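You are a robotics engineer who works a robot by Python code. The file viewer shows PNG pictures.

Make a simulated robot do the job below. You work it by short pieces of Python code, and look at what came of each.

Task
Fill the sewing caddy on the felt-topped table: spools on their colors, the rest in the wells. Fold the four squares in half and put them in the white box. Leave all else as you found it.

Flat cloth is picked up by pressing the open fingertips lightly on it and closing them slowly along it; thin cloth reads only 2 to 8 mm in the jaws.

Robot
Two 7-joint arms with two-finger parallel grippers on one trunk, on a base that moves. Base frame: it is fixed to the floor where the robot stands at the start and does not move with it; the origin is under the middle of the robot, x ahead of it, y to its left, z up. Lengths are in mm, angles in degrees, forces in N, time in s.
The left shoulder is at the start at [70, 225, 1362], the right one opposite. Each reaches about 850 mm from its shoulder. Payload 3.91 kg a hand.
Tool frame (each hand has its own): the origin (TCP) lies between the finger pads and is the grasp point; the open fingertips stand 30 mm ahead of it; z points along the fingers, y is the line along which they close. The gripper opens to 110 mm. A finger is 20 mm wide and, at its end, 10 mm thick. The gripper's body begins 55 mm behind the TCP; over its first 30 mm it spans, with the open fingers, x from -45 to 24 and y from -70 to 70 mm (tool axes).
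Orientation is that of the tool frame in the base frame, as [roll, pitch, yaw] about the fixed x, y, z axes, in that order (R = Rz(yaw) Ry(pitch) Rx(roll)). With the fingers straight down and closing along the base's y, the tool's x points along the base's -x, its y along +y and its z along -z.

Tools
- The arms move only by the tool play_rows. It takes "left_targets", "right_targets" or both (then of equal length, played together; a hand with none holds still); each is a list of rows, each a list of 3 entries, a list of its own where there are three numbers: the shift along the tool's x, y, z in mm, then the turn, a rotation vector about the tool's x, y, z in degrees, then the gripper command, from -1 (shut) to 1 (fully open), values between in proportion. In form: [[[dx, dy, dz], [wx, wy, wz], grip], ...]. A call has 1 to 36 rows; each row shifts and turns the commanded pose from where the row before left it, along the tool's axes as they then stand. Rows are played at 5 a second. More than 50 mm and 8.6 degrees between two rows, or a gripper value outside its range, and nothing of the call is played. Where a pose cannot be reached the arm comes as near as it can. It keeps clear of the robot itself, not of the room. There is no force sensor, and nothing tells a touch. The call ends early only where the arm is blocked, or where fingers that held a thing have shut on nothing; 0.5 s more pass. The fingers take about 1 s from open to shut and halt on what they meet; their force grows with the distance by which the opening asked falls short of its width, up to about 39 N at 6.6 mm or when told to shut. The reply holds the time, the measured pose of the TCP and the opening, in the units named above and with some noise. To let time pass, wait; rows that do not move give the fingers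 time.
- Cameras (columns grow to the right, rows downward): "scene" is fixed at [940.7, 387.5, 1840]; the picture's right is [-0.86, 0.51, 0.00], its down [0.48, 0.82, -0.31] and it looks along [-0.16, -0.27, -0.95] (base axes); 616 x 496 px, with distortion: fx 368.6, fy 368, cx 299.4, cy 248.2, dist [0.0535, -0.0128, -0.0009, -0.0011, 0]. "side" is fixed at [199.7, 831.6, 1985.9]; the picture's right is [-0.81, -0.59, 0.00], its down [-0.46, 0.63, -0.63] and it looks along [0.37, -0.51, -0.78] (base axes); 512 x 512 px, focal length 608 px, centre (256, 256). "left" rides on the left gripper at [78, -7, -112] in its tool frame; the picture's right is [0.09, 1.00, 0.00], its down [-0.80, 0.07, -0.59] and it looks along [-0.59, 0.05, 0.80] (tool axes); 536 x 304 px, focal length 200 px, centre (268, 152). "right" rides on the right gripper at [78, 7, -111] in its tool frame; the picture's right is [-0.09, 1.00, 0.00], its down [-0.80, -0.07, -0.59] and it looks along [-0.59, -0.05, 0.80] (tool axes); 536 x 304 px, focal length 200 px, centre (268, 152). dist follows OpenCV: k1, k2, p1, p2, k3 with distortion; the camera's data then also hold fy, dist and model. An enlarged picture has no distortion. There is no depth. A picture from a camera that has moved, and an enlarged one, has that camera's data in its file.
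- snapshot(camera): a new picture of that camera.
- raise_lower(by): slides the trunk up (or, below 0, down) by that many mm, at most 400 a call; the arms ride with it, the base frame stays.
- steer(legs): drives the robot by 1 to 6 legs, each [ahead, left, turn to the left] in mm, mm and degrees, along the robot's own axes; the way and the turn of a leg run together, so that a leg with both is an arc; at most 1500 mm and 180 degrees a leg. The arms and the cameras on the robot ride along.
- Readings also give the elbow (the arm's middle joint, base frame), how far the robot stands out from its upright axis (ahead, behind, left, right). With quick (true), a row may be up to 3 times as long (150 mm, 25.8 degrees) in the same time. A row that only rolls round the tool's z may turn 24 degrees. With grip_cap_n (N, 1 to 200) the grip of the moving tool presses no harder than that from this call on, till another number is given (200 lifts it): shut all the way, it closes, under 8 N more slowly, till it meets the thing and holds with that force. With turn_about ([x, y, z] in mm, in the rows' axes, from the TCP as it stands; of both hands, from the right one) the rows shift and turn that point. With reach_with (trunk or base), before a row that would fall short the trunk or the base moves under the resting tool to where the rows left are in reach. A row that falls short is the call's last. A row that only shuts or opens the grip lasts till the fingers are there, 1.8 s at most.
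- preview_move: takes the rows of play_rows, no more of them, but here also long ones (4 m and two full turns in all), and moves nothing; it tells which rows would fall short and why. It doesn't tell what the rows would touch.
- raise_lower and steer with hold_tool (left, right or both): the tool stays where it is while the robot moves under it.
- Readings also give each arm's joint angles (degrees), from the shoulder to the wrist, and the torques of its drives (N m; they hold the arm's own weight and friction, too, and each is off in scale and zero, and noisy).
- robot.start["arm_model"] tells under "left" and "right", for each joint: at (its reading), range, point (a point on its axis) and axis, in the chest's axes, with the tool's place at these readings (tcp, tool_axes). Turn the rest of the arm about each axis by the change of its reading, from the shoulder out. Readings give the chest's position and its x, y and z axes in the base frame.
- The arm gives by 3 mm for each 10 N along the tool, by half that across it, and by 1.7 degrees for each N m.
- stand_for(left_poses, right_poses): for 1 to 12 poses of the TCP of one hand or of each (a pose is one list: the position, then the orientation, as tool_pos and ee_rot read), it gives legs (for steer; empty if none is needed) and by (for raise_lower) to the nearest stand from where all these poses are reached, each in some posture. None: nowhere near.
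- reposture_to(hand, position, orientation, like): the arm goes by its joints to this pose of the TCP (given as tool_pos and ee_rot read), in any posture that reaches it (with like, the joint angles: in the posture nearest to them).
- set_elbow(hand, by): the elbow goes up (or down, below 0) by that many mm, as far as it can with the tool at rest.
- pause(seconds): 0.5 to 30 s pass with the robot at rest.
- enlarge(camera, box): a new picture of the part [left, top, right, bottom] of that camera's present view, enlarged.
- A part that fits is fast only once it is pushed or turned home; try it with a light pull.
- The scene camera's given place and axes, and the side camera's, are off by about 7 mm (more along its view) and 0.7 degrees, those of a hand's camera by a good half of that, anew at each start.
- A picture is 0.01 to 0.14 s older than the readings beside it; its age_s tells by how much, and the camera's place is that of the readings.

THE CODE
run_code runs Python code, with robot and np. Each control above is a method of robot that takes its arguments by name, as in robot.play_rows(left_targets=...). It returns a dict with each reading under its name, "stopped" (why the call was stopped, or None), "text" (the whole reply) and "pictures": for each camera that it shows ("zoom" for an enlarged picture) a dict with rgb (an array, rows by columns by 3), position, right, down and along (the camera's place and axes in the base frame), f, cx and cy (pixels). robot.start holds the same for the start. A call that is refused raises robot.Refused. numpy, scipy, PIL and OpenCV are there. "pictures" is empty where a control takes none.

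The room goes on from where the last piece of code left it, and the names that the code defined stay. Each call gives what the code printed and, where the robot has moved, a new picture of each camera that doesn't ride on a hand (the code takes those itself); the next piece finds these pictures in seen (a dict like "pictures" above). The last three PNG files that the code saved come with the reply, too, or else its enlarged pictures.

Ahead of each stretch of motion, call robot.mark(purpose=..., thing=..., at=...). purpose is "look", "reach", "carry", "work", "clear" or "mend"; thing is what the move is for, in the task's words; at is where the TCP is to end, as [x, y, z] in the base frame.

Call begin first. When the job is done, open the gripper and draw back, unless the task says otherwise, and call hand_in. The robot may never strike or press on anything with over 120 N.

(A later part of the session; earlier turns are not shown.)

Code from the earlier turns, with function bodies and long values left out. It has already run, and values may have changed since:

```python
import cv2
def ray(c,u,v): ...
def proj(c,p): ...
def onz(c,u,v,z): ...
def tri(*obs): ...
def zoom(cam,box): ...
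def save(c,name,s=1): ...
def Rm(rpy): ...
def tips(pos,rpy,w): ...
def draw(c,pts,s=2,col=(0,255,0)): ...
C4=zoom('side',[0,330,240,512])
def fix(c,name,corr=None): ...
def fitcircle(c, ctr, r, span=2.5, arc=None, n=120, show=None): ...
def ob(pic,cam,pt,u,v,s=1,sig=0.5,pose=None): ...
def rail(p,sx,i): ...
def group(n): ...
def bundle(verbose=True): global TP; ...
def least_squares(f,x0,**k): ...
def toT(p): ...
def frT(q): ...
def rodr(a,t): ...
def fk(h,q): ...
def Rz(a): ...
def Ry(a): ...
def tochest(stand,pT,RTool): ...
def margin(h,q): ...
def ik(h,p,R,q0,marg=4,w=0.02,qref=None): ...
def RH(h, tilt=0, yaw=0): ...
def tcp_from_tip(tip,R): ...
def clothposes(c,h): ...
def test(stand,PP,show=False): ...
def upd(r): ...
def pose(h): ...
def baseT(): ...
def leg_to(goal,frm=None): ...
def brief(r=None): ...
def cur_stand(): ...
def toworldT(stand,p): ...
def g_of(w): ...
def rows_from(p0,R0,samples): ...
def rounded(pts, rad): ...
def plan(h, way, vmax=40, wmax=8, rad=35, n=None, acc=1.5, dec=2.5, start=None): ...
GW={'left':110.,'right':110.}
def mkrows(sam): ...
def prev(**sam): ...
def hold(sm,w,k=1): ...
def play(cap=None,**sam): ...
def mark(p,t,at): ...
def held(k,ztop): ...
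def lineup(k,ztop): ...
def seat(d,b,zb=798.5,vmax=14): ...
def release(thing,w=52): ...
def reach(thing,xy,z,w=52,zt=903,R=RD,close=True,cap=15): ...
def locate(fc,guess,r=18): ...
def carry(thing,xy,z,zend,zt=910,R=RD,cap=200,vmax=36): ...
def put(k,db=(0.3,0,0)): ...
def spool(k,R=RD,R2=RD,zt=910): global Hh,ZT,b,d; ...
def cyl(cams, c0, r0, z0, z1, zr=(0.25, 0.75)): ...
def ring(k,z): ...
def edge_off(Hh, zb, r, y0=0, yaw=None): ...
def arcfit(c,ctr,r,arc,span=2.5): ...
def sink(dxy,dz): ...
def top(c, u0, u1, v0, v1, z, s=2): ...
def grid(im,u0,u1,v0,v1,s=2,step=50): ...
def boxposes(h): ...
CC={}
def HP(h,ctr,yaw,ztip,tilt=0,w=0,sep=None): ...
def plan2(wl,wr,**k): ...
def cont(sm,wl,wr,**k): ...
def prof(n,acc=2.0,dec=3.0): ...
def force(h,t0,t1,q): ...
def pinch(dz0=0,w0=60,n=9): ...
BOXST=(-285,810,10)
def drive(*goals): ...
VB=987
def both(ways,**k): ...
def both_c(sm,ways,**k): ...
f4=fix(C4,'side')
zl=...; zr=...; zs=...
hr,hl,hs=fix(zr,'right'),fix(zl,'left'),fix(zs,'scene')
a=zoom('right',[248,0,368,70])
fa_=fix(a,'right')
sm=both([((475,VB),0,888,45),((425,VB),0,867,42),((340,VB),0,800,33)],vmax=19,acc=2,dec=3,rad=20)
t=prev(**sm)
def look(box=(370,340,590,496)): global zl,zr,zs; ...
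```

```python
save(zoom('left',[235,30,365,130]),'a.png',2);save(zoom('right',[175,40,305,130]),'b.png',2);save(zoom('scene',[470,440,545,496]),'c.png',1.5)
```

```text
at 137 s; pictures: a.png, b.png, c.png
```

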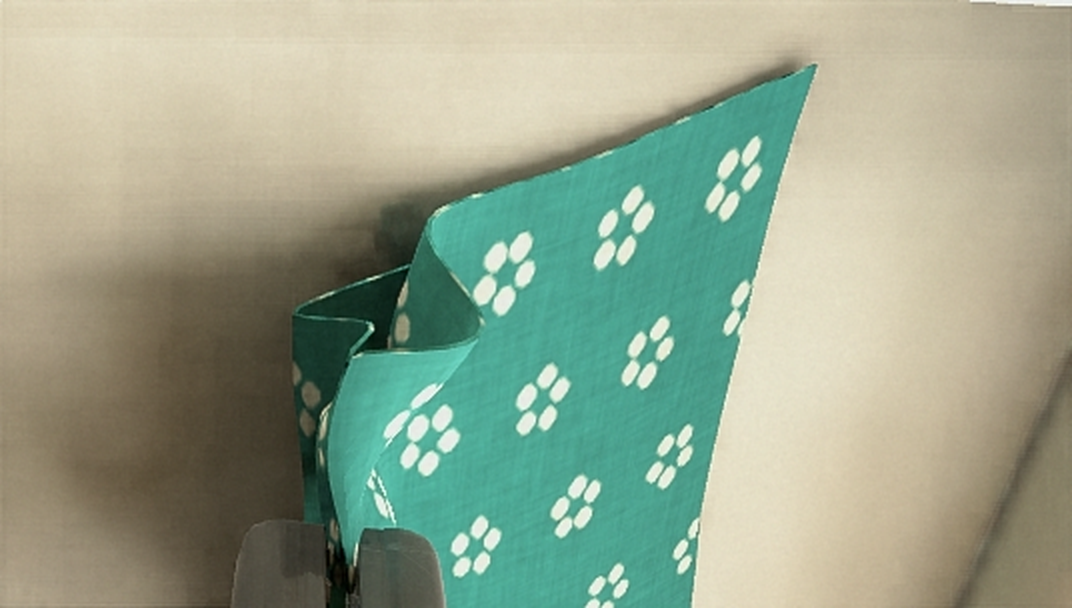

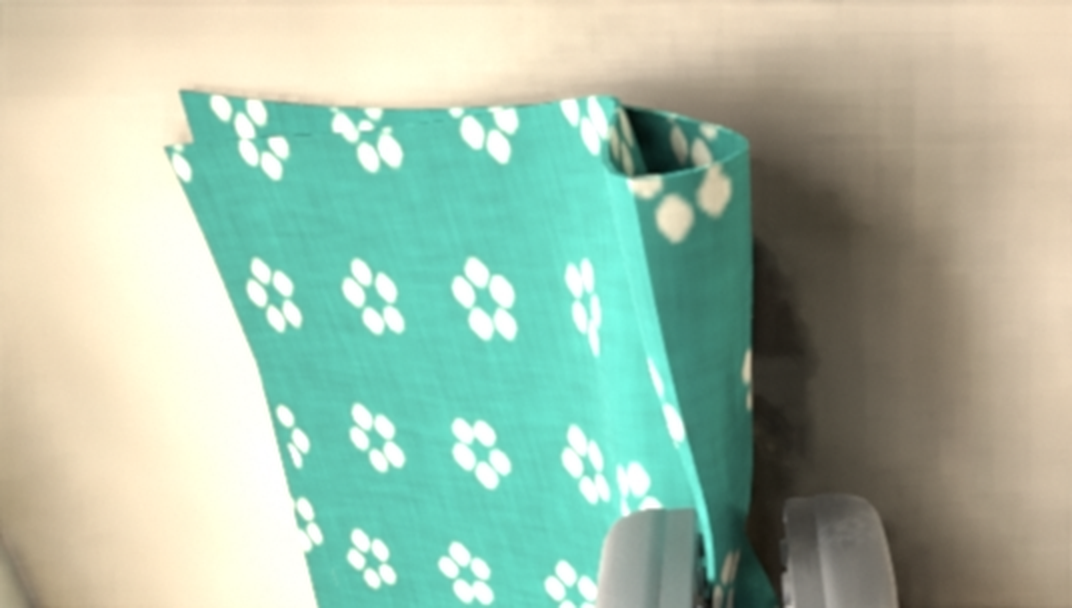

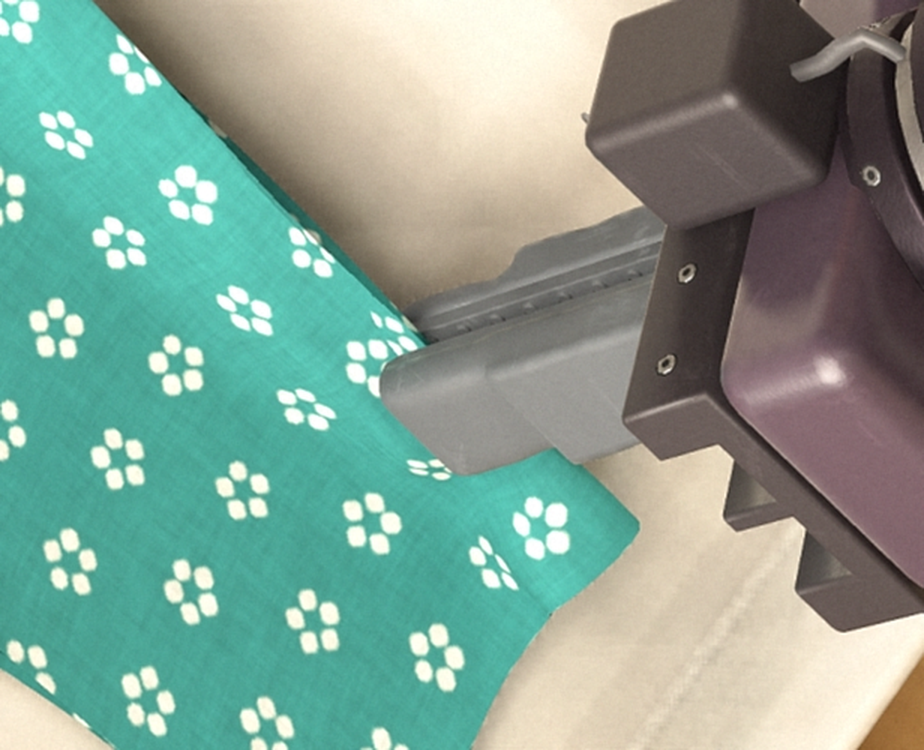

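```python
sm=both([((305,VB),0,801,33)],vmax=14,acc=1.5,dec=2)
play(**sm);brief()
save(zoom('left',[235,30,365,130]),'a.png',2);save(zoom('right',[175,40,305,130]),'b.png',2);save(zoom('scene',[370,340,590,496]),'c.png',1.5)
```

```text
t 138.1 stopped None base [-286.3  813.3    9.7] chest z 1250.8
  left [ 289.3 1065.3  826.6] rpyT [147.4   0.1  89.8] w 2.7 q [19.6, 17.8, -21.9, 83.9, -31.9, -58.6, -44.1]
  right [288.7 909.1 825.6] rpyT [-146.9    0.1  -89.9] w 8.6 q [81.8, 2.3, -117.5, 70.1, -54.4, -31.4, 78.0]
at 138 s; pictures: scene, side, a.png, b.png, c.png
```

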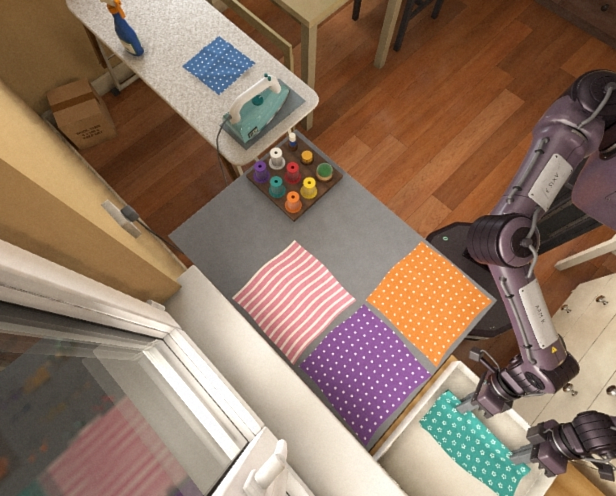

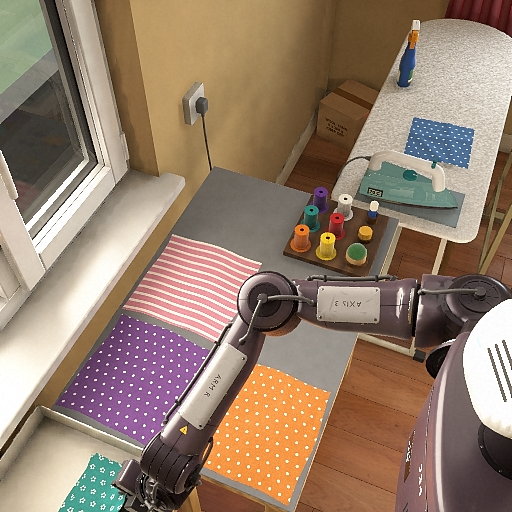

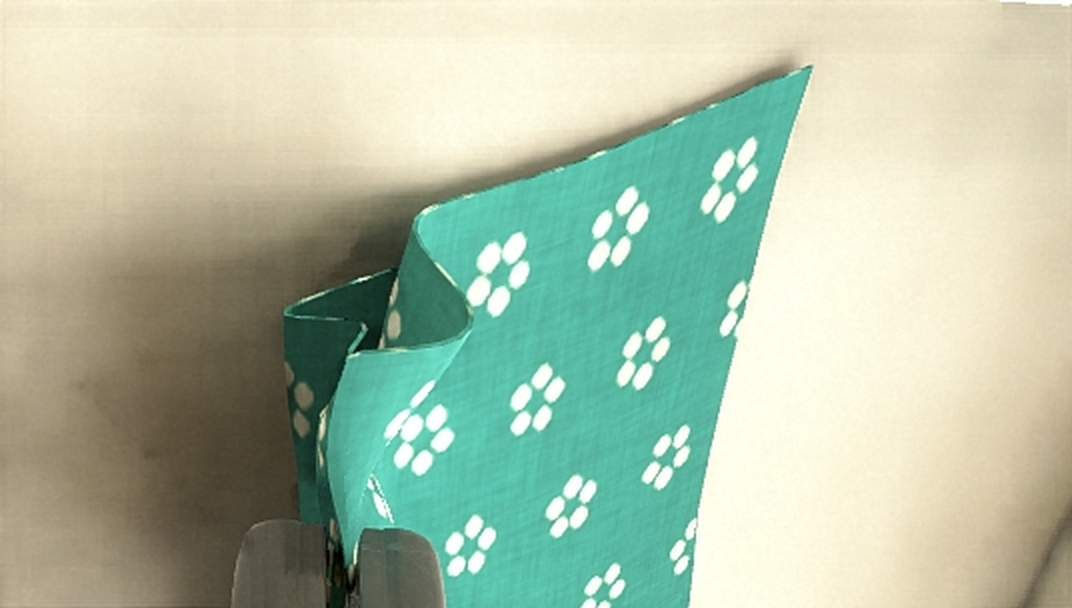

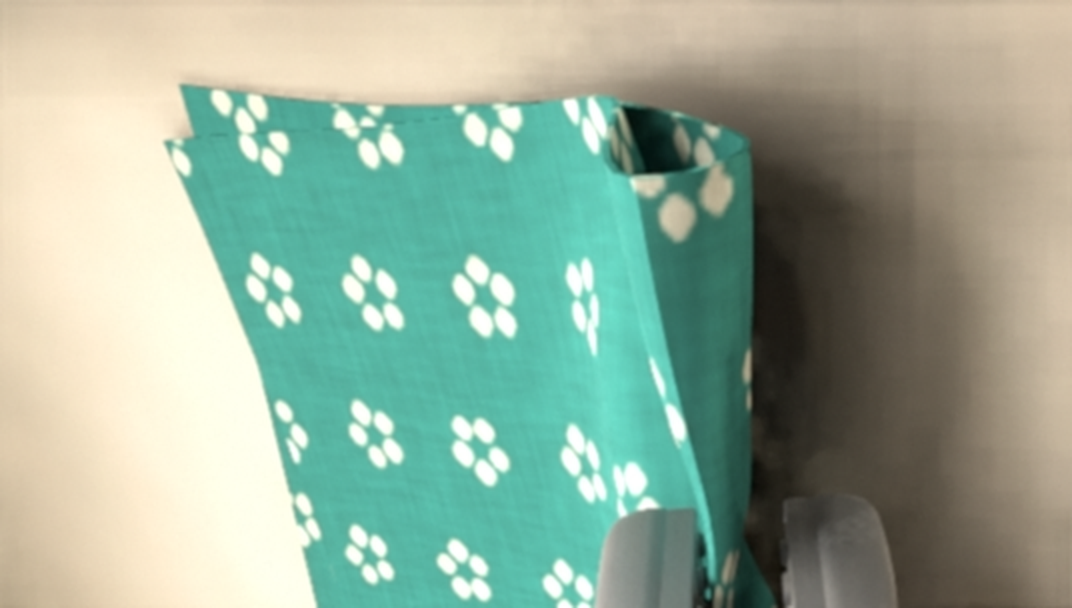

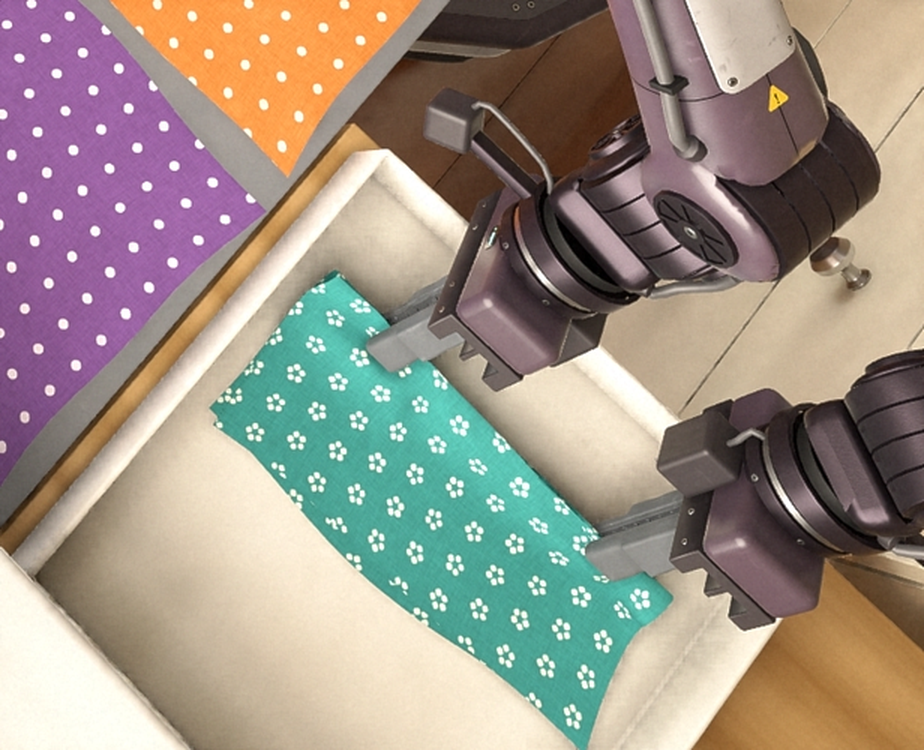

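```python
def letgo(u,z,tilt,w=24,back=60):
    sm={h:[(*pose(h),w)] for h in('left','right')};play(**sm)
    s,c=np.sin(np.radians(tilt)),np.cos(np.radians(tilt))
    sm=both([((u-back*s,VB),0,z+back*c,tilt,w),((u-back*s-25,VB),0,z+back*c+45,tilt-5,w+10)],vmax=24,acc=2.5,dec=2.5,rad=20)
    play(**sm)
mark('clear','teal square',HP('right',(250,VB),0,900,28)[0])
letgo(305,801,33);brief()
look()
```

```text
t 140.9 stopped None base [-286.3  813.3    9.7] chest z 1251.8
  left [ 232.2 1064.   922.7] rpyT [151.7  -0.1  90.2] w 33.5 q [14.1, -2.5, 4.6, 102.2, -62.5, -86.4, -41.1]
  right [233.8 909.2 923.6] rpyT [-152.2    0.   -90.1] w 33.5 q [91.2, 6.8, -107.3, 87.6, -73.2, -26.1, 90.8]
at 141 s; pictures: scene, side, a.png, b.png, c.png
```

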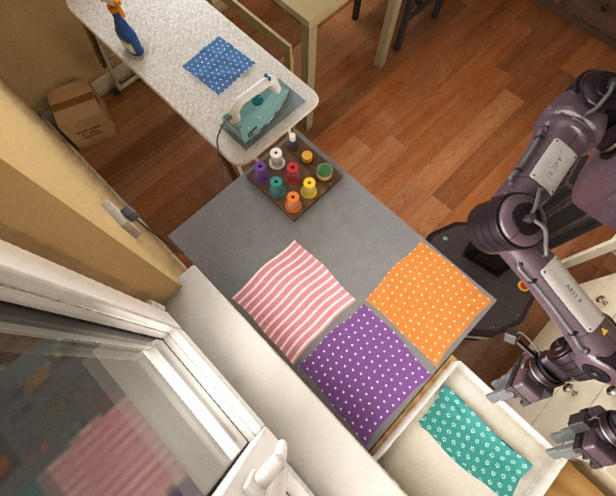

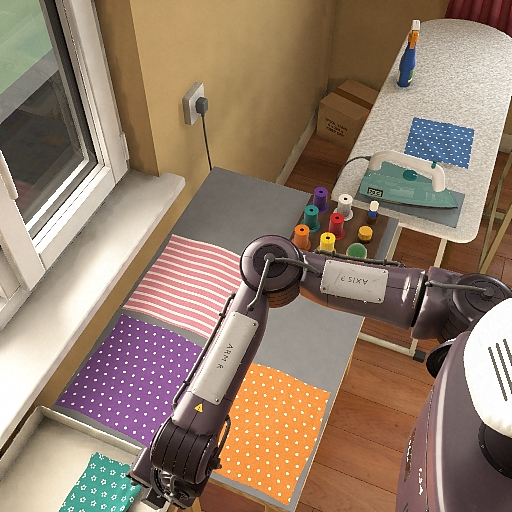

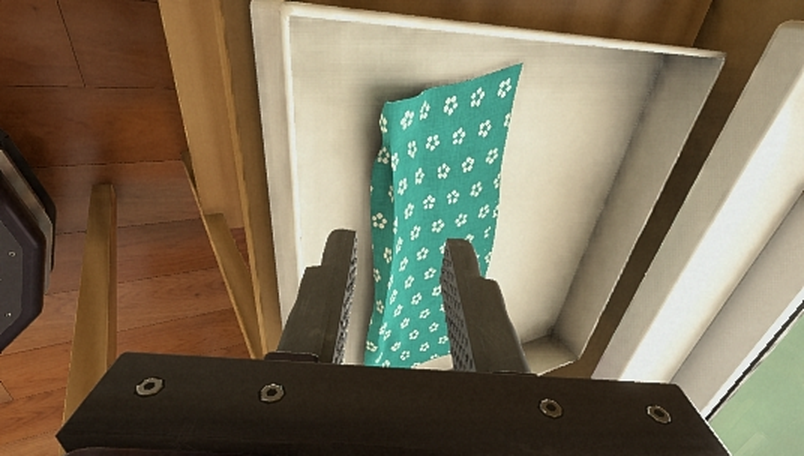

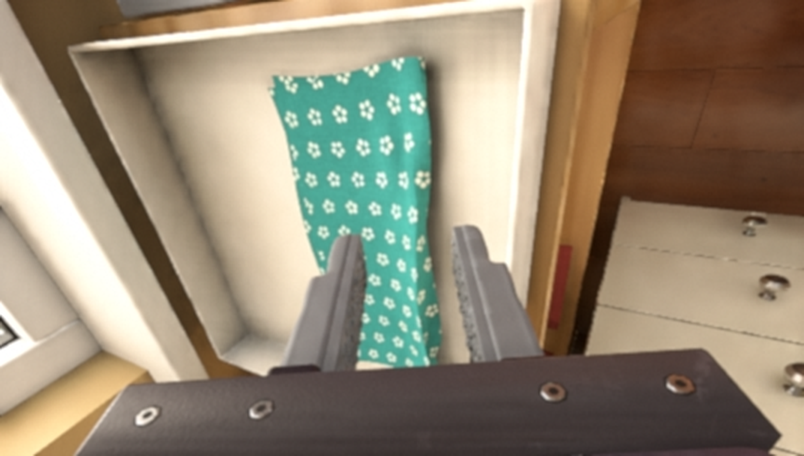

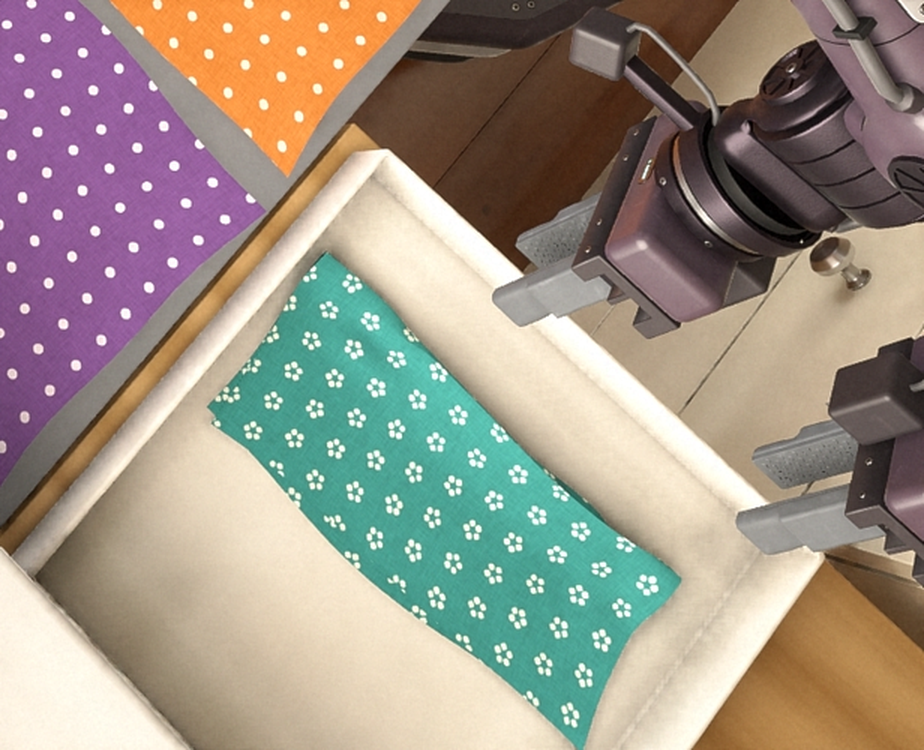

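```python
hs=fix(zs,'scene');save(grid(top(hs,200,560,820,1160,788,3),200,560,820,1160,3),'a.png')
a=zoom('left',[280,20,440,260]);b_=zoom('right',[230,20,400,260])
save(zoom('left',[290,20,430,130]),'b.png',2);save(zoom('right',[230,20,370,130]),'c.png',2)
hl,hr=fix(zl,'left'),fix(zr,'right')
t=tri((hl,384/1.5,102/1.5),(hs,681/1.5,578/1.5));print('left crease end',toT(t[0]),t[1])
t=tri((hr,421/1.5,57/1.5),(hs,327/1.5,253/1.5));print('right crease end',toT(t[0]),t[1])
t=tri((hr,274/1.5,75/1.5),(hs,208/1.5,407/1.5));print('right corner',toT(t[0]),t[1])
print(toT(onz(hl,523/1.5,63/1.5,788)))
```

```text
left crease end [ 284.45 1102.31  804.1 ] [0.5, 0.5]
right crease end [287.65 853.78 794.4 ] [0.3, 0.3]
right corner [404.75 861.17 782.04] [0.2, 0.2]
[ 393.14 1123.15  788.  ]
at 141 s; pictures: a.png, b.png, c.png
```

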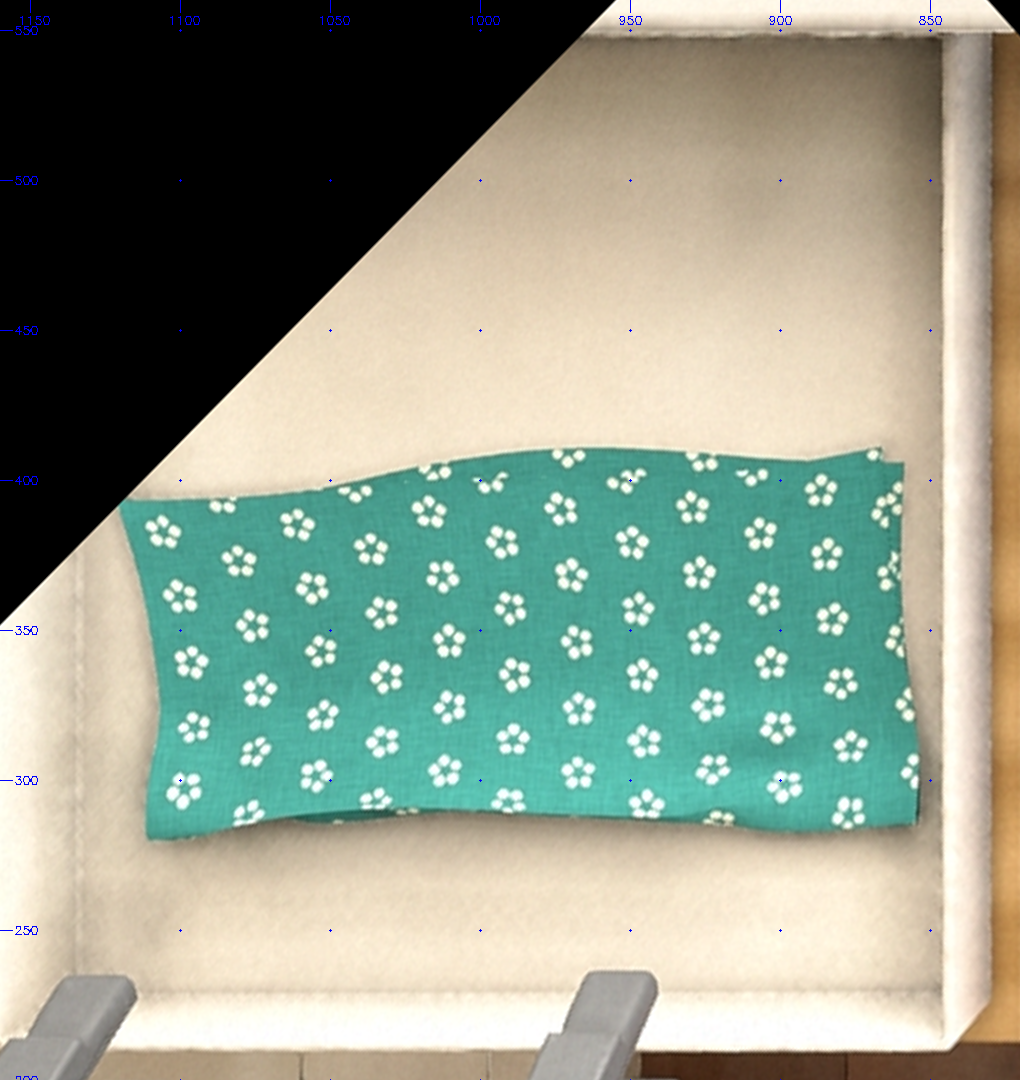

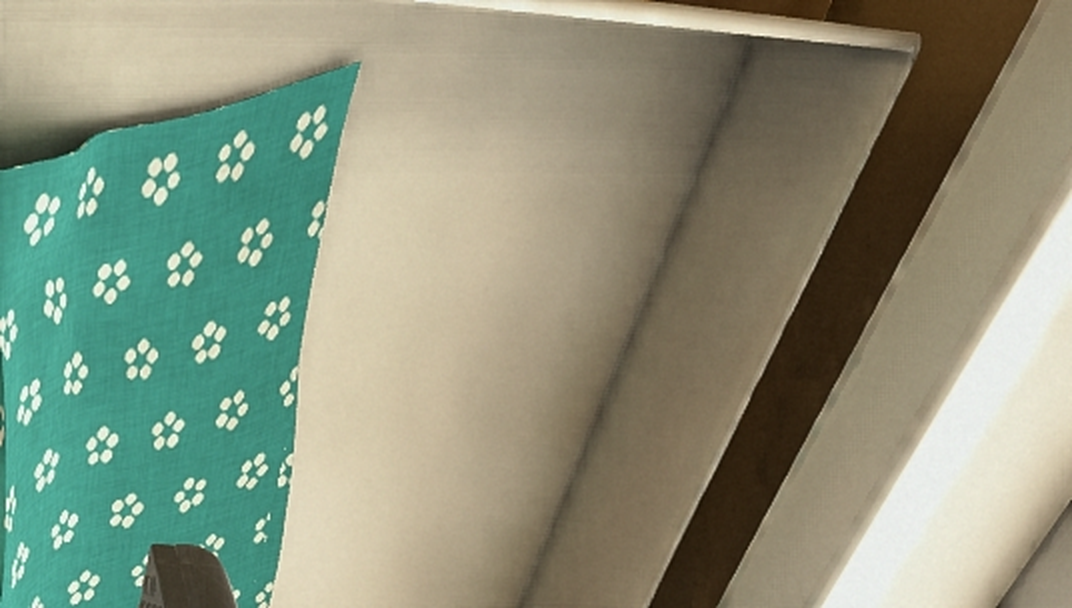

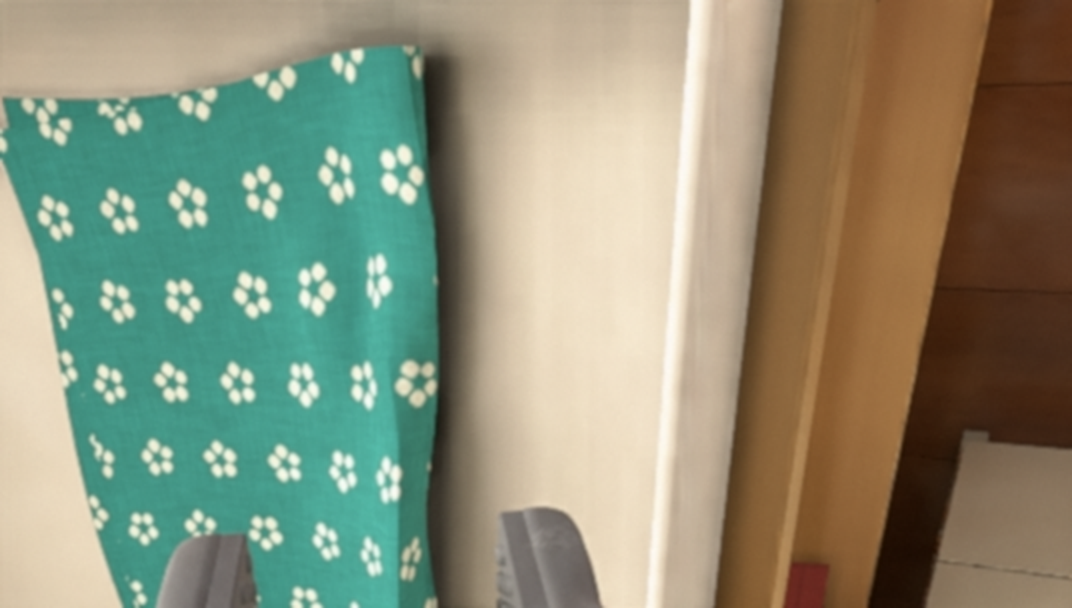

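```python
from scipy import ndimage as ndi
def blobs(c,u0,u1,v0,v1,z,close=7,amin=150,amax=1500):
    im=top(c,u0,u1,v0,v1,z,3);hsv=cv2.cvtColor(im,cv2.COLOR_RGB2HSV);cl=ndi.binary_fill_holes(hsv[...,1]>90)
    m=cl&(hsv[...,1]<=90);m=cv2.morphologyEx(m.astype('u1'),cv2.MORPH_CLOSE,np.ones((close,close)));n,lab,stt,cen=cv2.connectedComponentsWithStats(m)
    return [frT([u1-cen[i][1]/3,v1-cen[i][0]/3,z]) for i in range(1,n) if amin<stt[i,4]<amax]
def heights(c1,c2,box,z=790,**k):
    A_=blobs(c1,*box,z,**k);B_=blobs(c2,*box,z,**k);out=[]
    for a in A_:
        best=None
        for b_ in B_:
            if np.linalg.norm(a-b_)<16:
                p,e=tri((c1,*proj(c1,a)),(c2,*proj(c2,b_)))
                if best is None or e[0]<best[1]: best=(toT(p),e[0])
        if best and best[1]<1.2: out.append(best[0])
    return np.array(out)
Hs=heights(hs,fix(zoom('left',[280,20,440,260]),'left'),(270,420,980,1130))
print(Hs[np.lexsort((Hs[:,0],(Hs[:,1]/22).round()))].round(0).tolist())
WO=50;ctr,yw=CC['or']
sm=both([(ctr+[20,40],yw,890,5,WO),(ctr,yw,850,0,WO),(ctr,yw,786,0,WO)],vmax=40,acc=2,dec=3.5,rad=30)
s2=both_c(sm,[(ctr,yw,880,0),((230,880),3,968,35),((440,VB),0,955,45)],vmax=48,acc=1,dec=1,rad=40)
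print(len(sm['left']),len(s2['left']),prev(**sm),prev(**s2))
```

```text
[[315.0, 988.0, 793.0], [336.0, 990.0, 786.0], [399.0, 998.0, 785.0], [325.0, 1011.0, 788.0], [347.0, 1012.0, 786.0], [368.0, 1014.0, 786.0], [390.0, 1019.0, 786.0], [315.0, 1031.0, 793.0], [335.0, 1033.0, 786.0], [356.0, 1034.0, 786.0], [377.0, 1038.0, 786.0], [322.0, 1053.0, 789.0], [343.0, 1055.0, 786.0], [365.0, 1058.0, 786.0], [385.0, 1063.0, 786.0], [311.0, 1073.0, 794.0], [330.0, 1075.0, 788.0], [352.0, 1077.0, 786.0], [373.0, 1082.0, 786.0], [301.0, 1092.0, 802.0], [319.0, 1095.0, 791.0], [340.0, 1097.0, 788.0], [361.0, 1101.0, 787.0], [383.0, 1107.0, 786.0]]
13 26 left hand would fall short: row 9, 10, 11, 12, 13 (row 9: the arm would meet the robot's body; short by 9.0 mm and 1.0 degrees; no clear posture reaches the last pose from here; it does with the base 100.0 mm ahead and 0.0 to the left; it does with the tool turned by [4.0, -15.0, 0.0] degrees about the base axes; with reach_with the robot looks for a place from which the rows are in reach) left hand would fall short: row 9, 10, 11, 12, 13, 14, 15, 16 (row 9: the arm would meet the robot's body; short by 9.0 mm and 1.0 degrees; another posture of the arm reaches the last pose; with reach_with the robot looks for a place from which the rows are in reach)
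at 141 s; pictures: scene, side, 257_zoom.png
```

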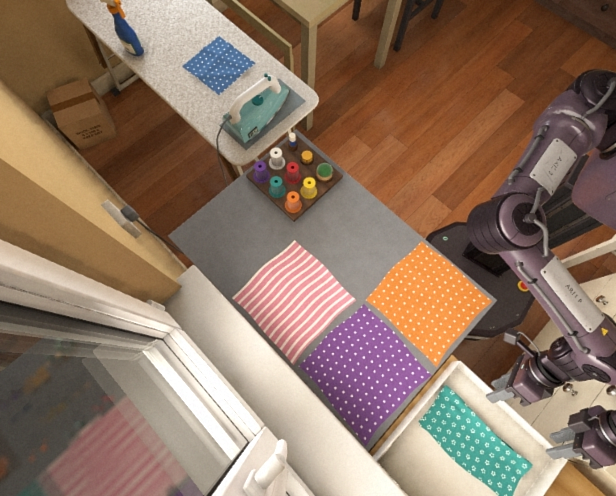

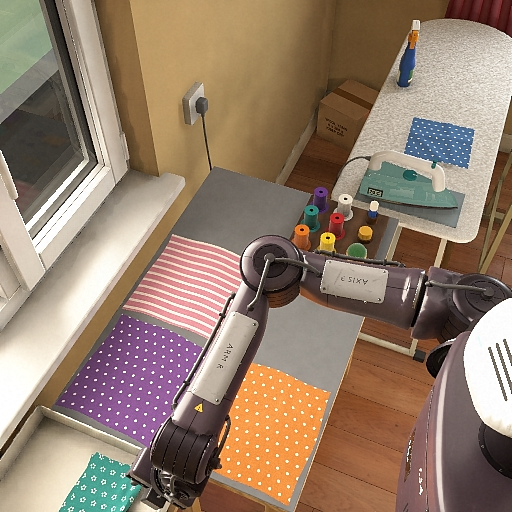

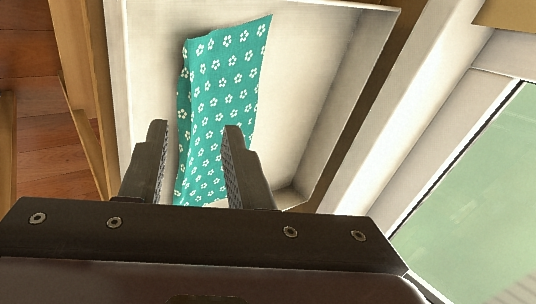

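```python
def approach(name,thing,via=None):
    ctr,yw=CC[name];ways=(via or [])+[(ctr,yw,850,0,WO),(ctr,yw,785,0,WO)]
    sm=both(ways,vmax=40,acc=2,dec=3.5,rad=45);sm=both_c(sm,[(ctr,yw,778.2,0,WO)],vmax=4.5,acc=.5,dec=1)
    t=prev(**sm);print(len(sm['left']),t)
    if t!='every row is in reach': return False
    mark('reach',thing,HP('right',ctr,yw,781)[0]);play(**sm);brief();return True
mark('reach','orange square',HP('right',*CC['or'],781)[0])
if drive((-288,740,0)):
    brief()
    if approach('or','orange square',[(CC['or'][0]+[15,15],0,885,3,WO)]):
        save(zoom('left',[128,20,408,200]),'a.png',1.5);save(zoom('right',[128,20,408,200]),'b.png',1.5)
```

```text
t 142.6 stopped None base [-292.4  735.1    0. ] chest z 1251.8
  left [266.4 897.7 922.6] rpyT [151.8  -0.1  80.4] w 33.5 q [14.1, -2.3, 4.4, 102.1, -62.4, -86.4, -41.0]
  right [241.2 744.9 923.4] rpyT [-152.2    0.   -99.9] w 33.5 q [91.1, 6.9, -107.4, 87.7, -73.2, -26.2, 90.9]
13 every row is in reach
t 146.5 stopped None base [-292.4  735.3    0. ] chest z 1252.1
  left [138.6 759.5 811.3] rpyT [179.9   0.   90.5] w 49.5 q [4.6, -3.8, -27.4, 94.7, -7.3, -100.4, -54.7]
  right [139.6 603.9 811.3] rpyT [180.    0.1 -89.6] w 49.5 q [84.1, 31.3, -116.6, 97.7, -61.0, -9.0, 65.0]
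at 147 s; pictures: scene, side, a.png, b.png
```

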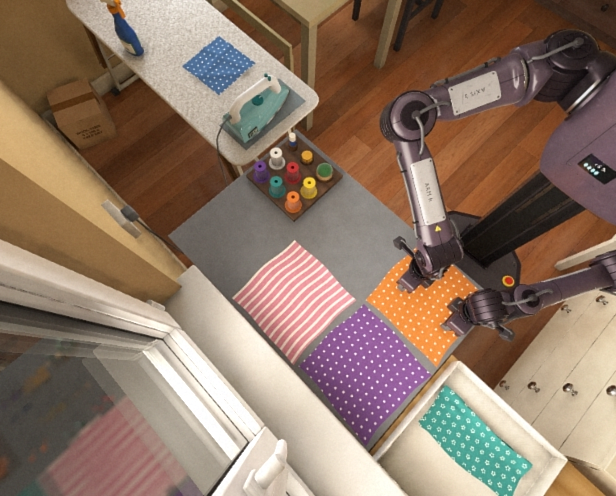

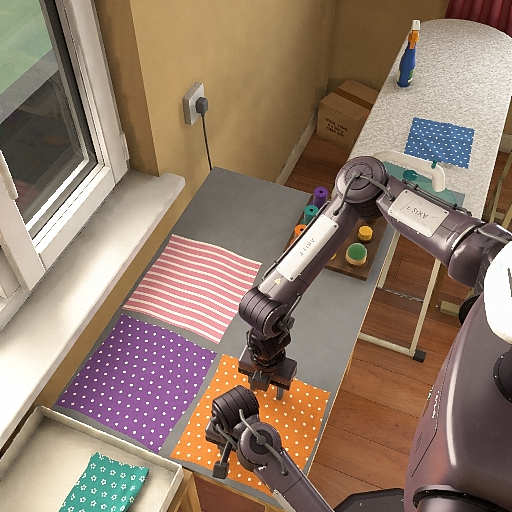

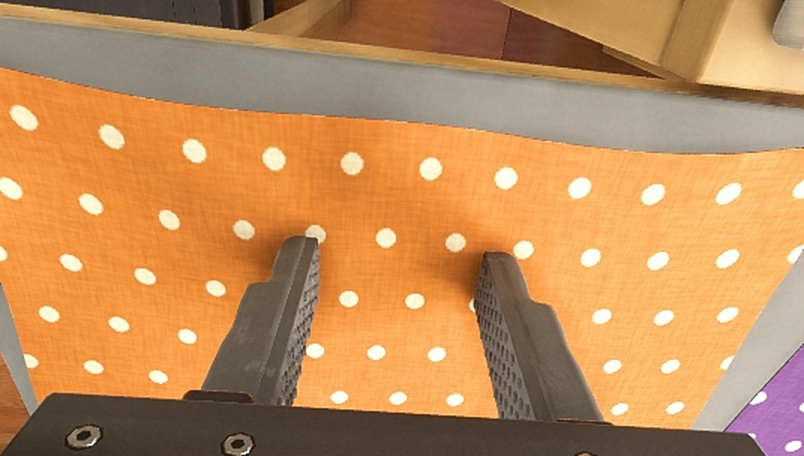

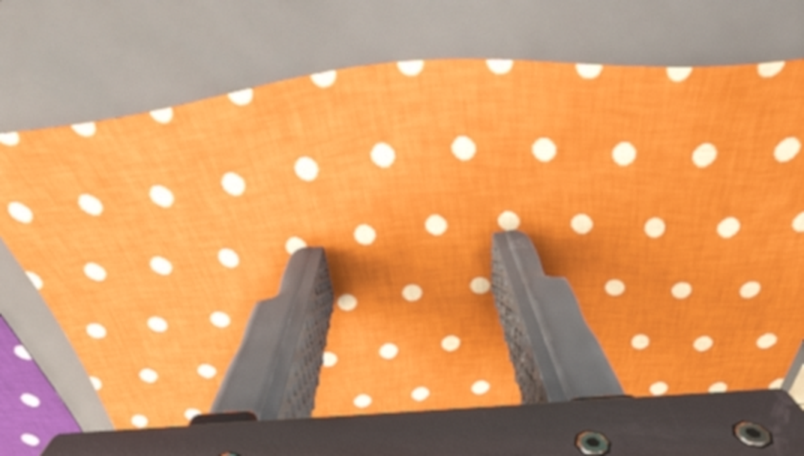

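```python
def pinch(ease=0.8,w0=50,n=8):
    rows=[[[0,0,-ease/n],[0,0,0],g_of(w0*(1-(i+1)/n))] for i in range(n)]+[[[0,0,0],[0,0,0],-1.]]
    r=upd(robot.play_rows(left_targets=rows,right_targets=rows));GW['left']=GW['right']=0.
    if r['stopped']: print('!!',r['stopped'])
def look2():
    global zl,zr
    zl=zoom('left',[108,20,428,200]);zr=zoom('right',[108,20,428,200]);save(zl,'a.png',2);save(zr,'b.png',2)
mark('work','orange square',HP('right',*CC['or'],781)[0])
pinch();brief();look2();save(zoom('scene',[360,230,510,375]),'c.png',1.5)
```

```text
t 154.9 stopped None base [-292.4  735.3    0. ] chest z 1251.9
  left [138.9 759.4 811.3] rpyT [179.9   0.1  90.6] w 2.3 q [4.6, -3.9, -27.4, 94.7, -7.3, -100.4, -54.6]
  right [139.7 604.5 811.7] rpyT [-179.9    0.3  -89.4] w 2.3 q [84.1, 31.6, -116.5, 98.0, -60.8, -9.0, 64.7]
at 155 s; pictures: scene, side, a.png, b.png, c.png
```

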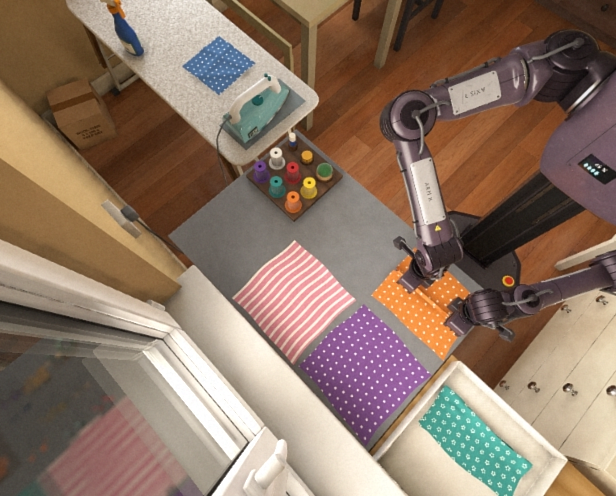

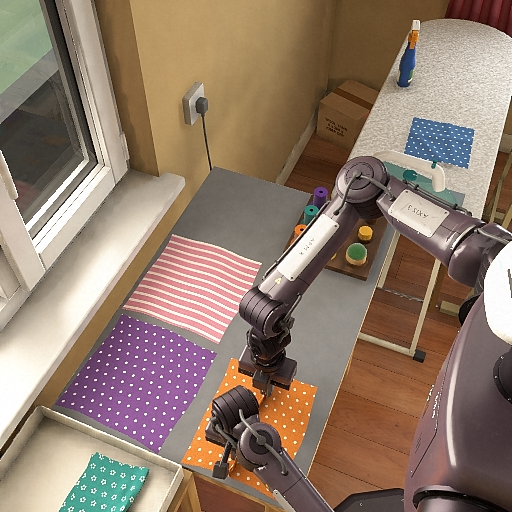

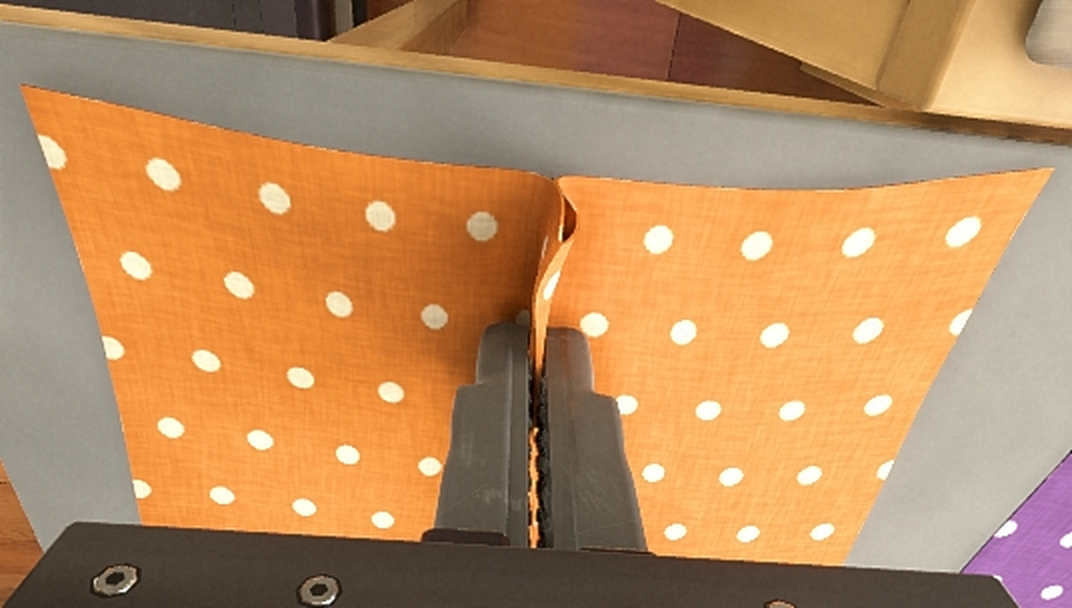

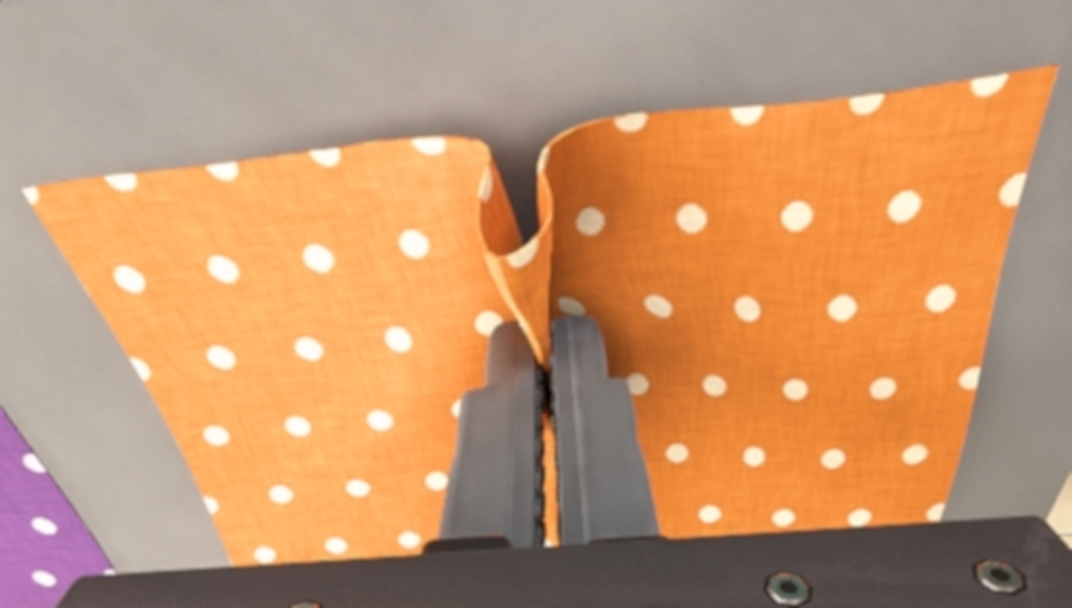

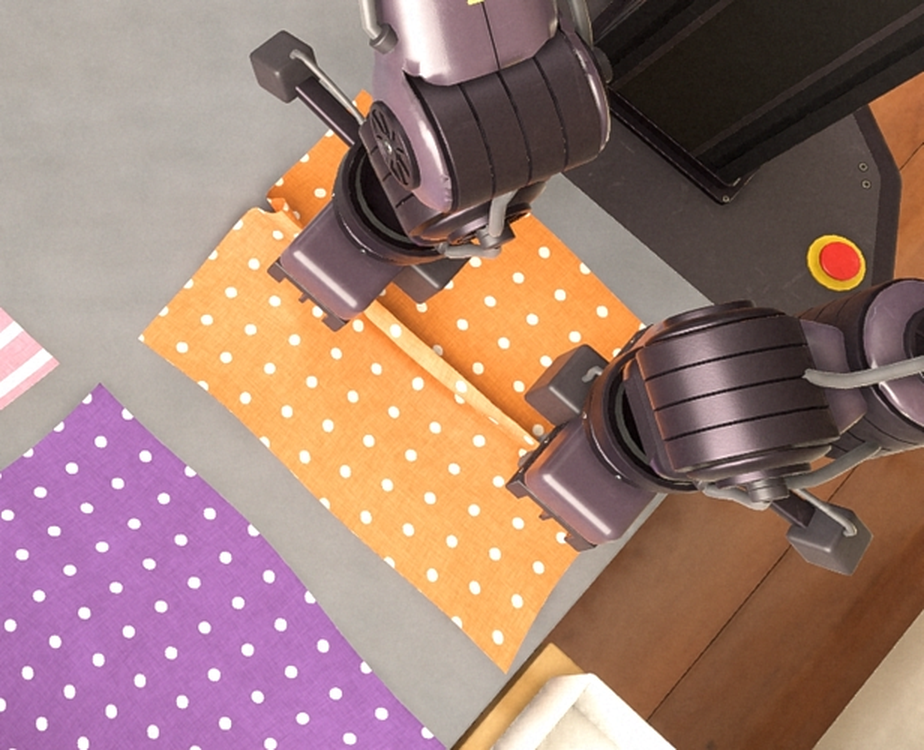

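```python
def lift(name,thing,end,mid_tilt=8):
    ctr,yw=CC[name]
    sm=both([(ctr,yw,885,mid_tilt),end],vmax=26,acc=3,dec=3,rad=30);t=prev(**sm);print(len(sm['left']),t)
    if t!='every row is in reach': return False
    mark('work',thing,HP('right',*end)[0]);r=play(**sm);brief();return not r['stopped']
if lift('or','orange square',((225,750),0,972,35),12):
    look((330,250,570,440))
```

```text
12 every row is in reach
t 158.4 stopped None base [-292.4  735.3    0. ] chest z 1251.0
  left [207.7 828.3 993.6] rpyT [145.4   0.   89.7] w 2.3 q [10.4, 12.0, -27.1, 122.6, -9.9, -95.6, -50.9]
  right [207.7 672.8 993.3] rpyT [-145.1   -0.2  -90. ] w 2.3 q [102.2, 25.7, -108.3, 115.3, -72.8, -30.7, 88.2]
at 158 s; pictures: scene, side, a.png, b.png, c.png
```

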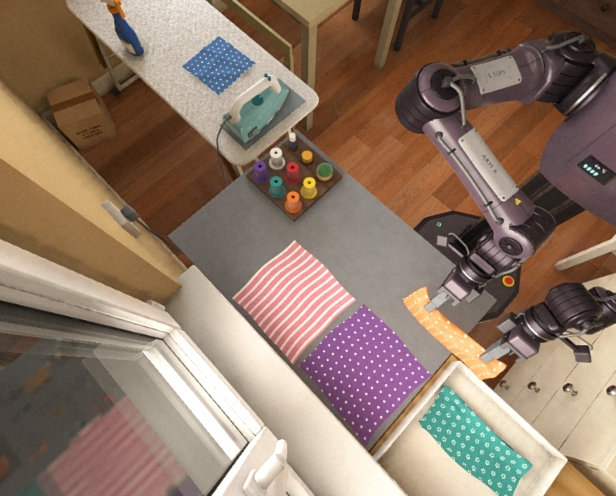

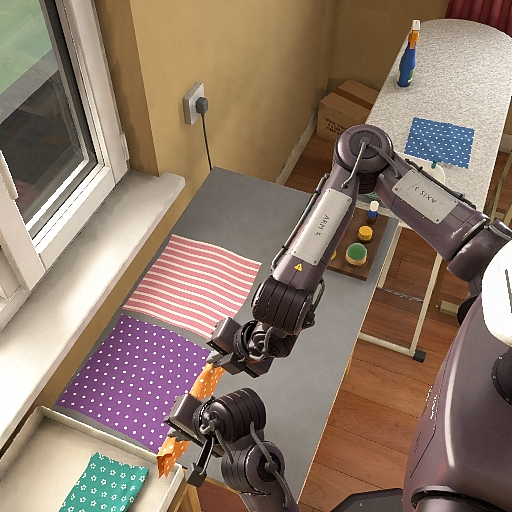

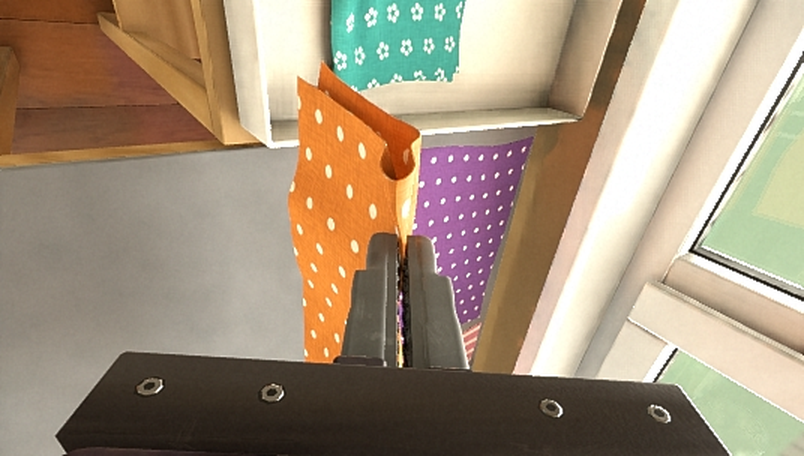

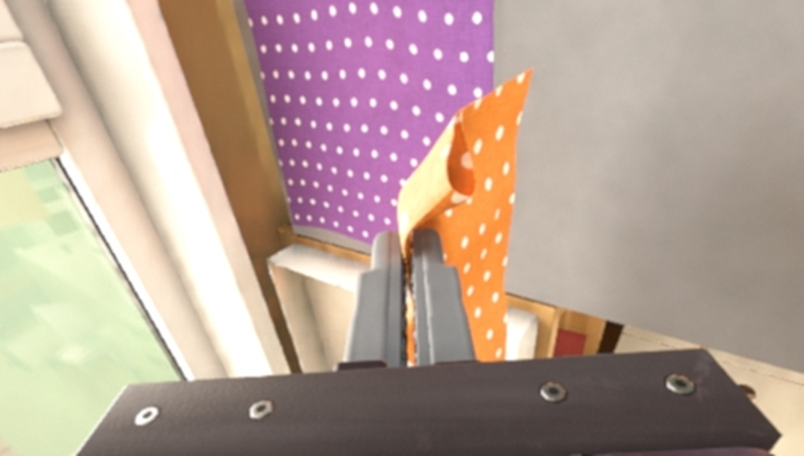

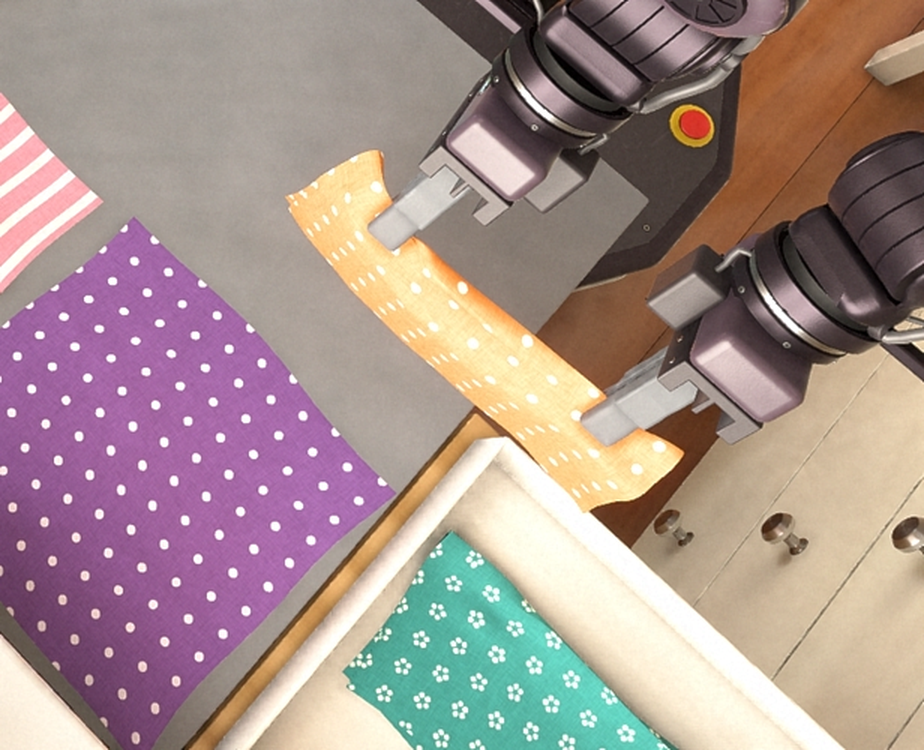

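```python
def lay(thing,ue,ze,vb=None,tilt0=45,du=135):
    vb=VB if vb is None else vb
    us=ue+du
    sm=both([((us-70,vb),0,968,tilt0-3),((us+5,vb),0,945,tilt0),((us+3,vb),0,908,tilt0)],vmax=36,acc=2.5,dec=3.5,rad=35)
    sm=both_c(sm,[((us-7,vb),0,891,tilt0),((ue+76,vb),0,876,tilt0-3),((ue,vb),0,ze,33)],vmax=19,acc=1,dec=3,rad=20)
    t=prev(**sm);print(len(sm['left']),t)
    if t!='every row is in reach': return False
    mark('carry',thing,HP('right',(ue,vb),0,ze,33)[0]);r=play(**sm);brief();return not r['stopped']
mark('carry','orange square',HP('right',(342,VB),0,806,33)[0])
if drive(BOXST):
    brief();lay('orange square',342,806,vb=986);look()
```

```text
t 160.1 stopped None base [-280.5  809.6    9.7] chest z 1251.0
  left [192.5 985.6 993.7] rpyT [145.1   0.   99.4] w 2.3 q [10.4, 12.3, -27.2, 122.7, -10.0, -95.3, -50.7]
  right [218.9 832.4 993.3] rpyT [-145.1   -0.2  -80.3] w 2.3 q [102.1, 25.7, -108.3, 115.3, -72.9, -30.7, 88.3]
23 every row is in reach
t 165.4 stopped None base [-280.5  809.5    9.6] chest z 1250.6
  left [ 325.8 1063.3  831. ] rpyT [146.8   0.2  89.9] w 2.3 q [19.1, 5.6, -12.4, 79.0, -16.4, -61.9, -70.1]
  right [325.6 907.5 830.8] rpyT [-146.8    0.2  -89.8] w 2.3 q [80.5, 2.8, -114.6, 64.3, -52.8, -30.0, 71.0]
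at 165 s; pictures: scene, side, a.png, b.png, c.png
```

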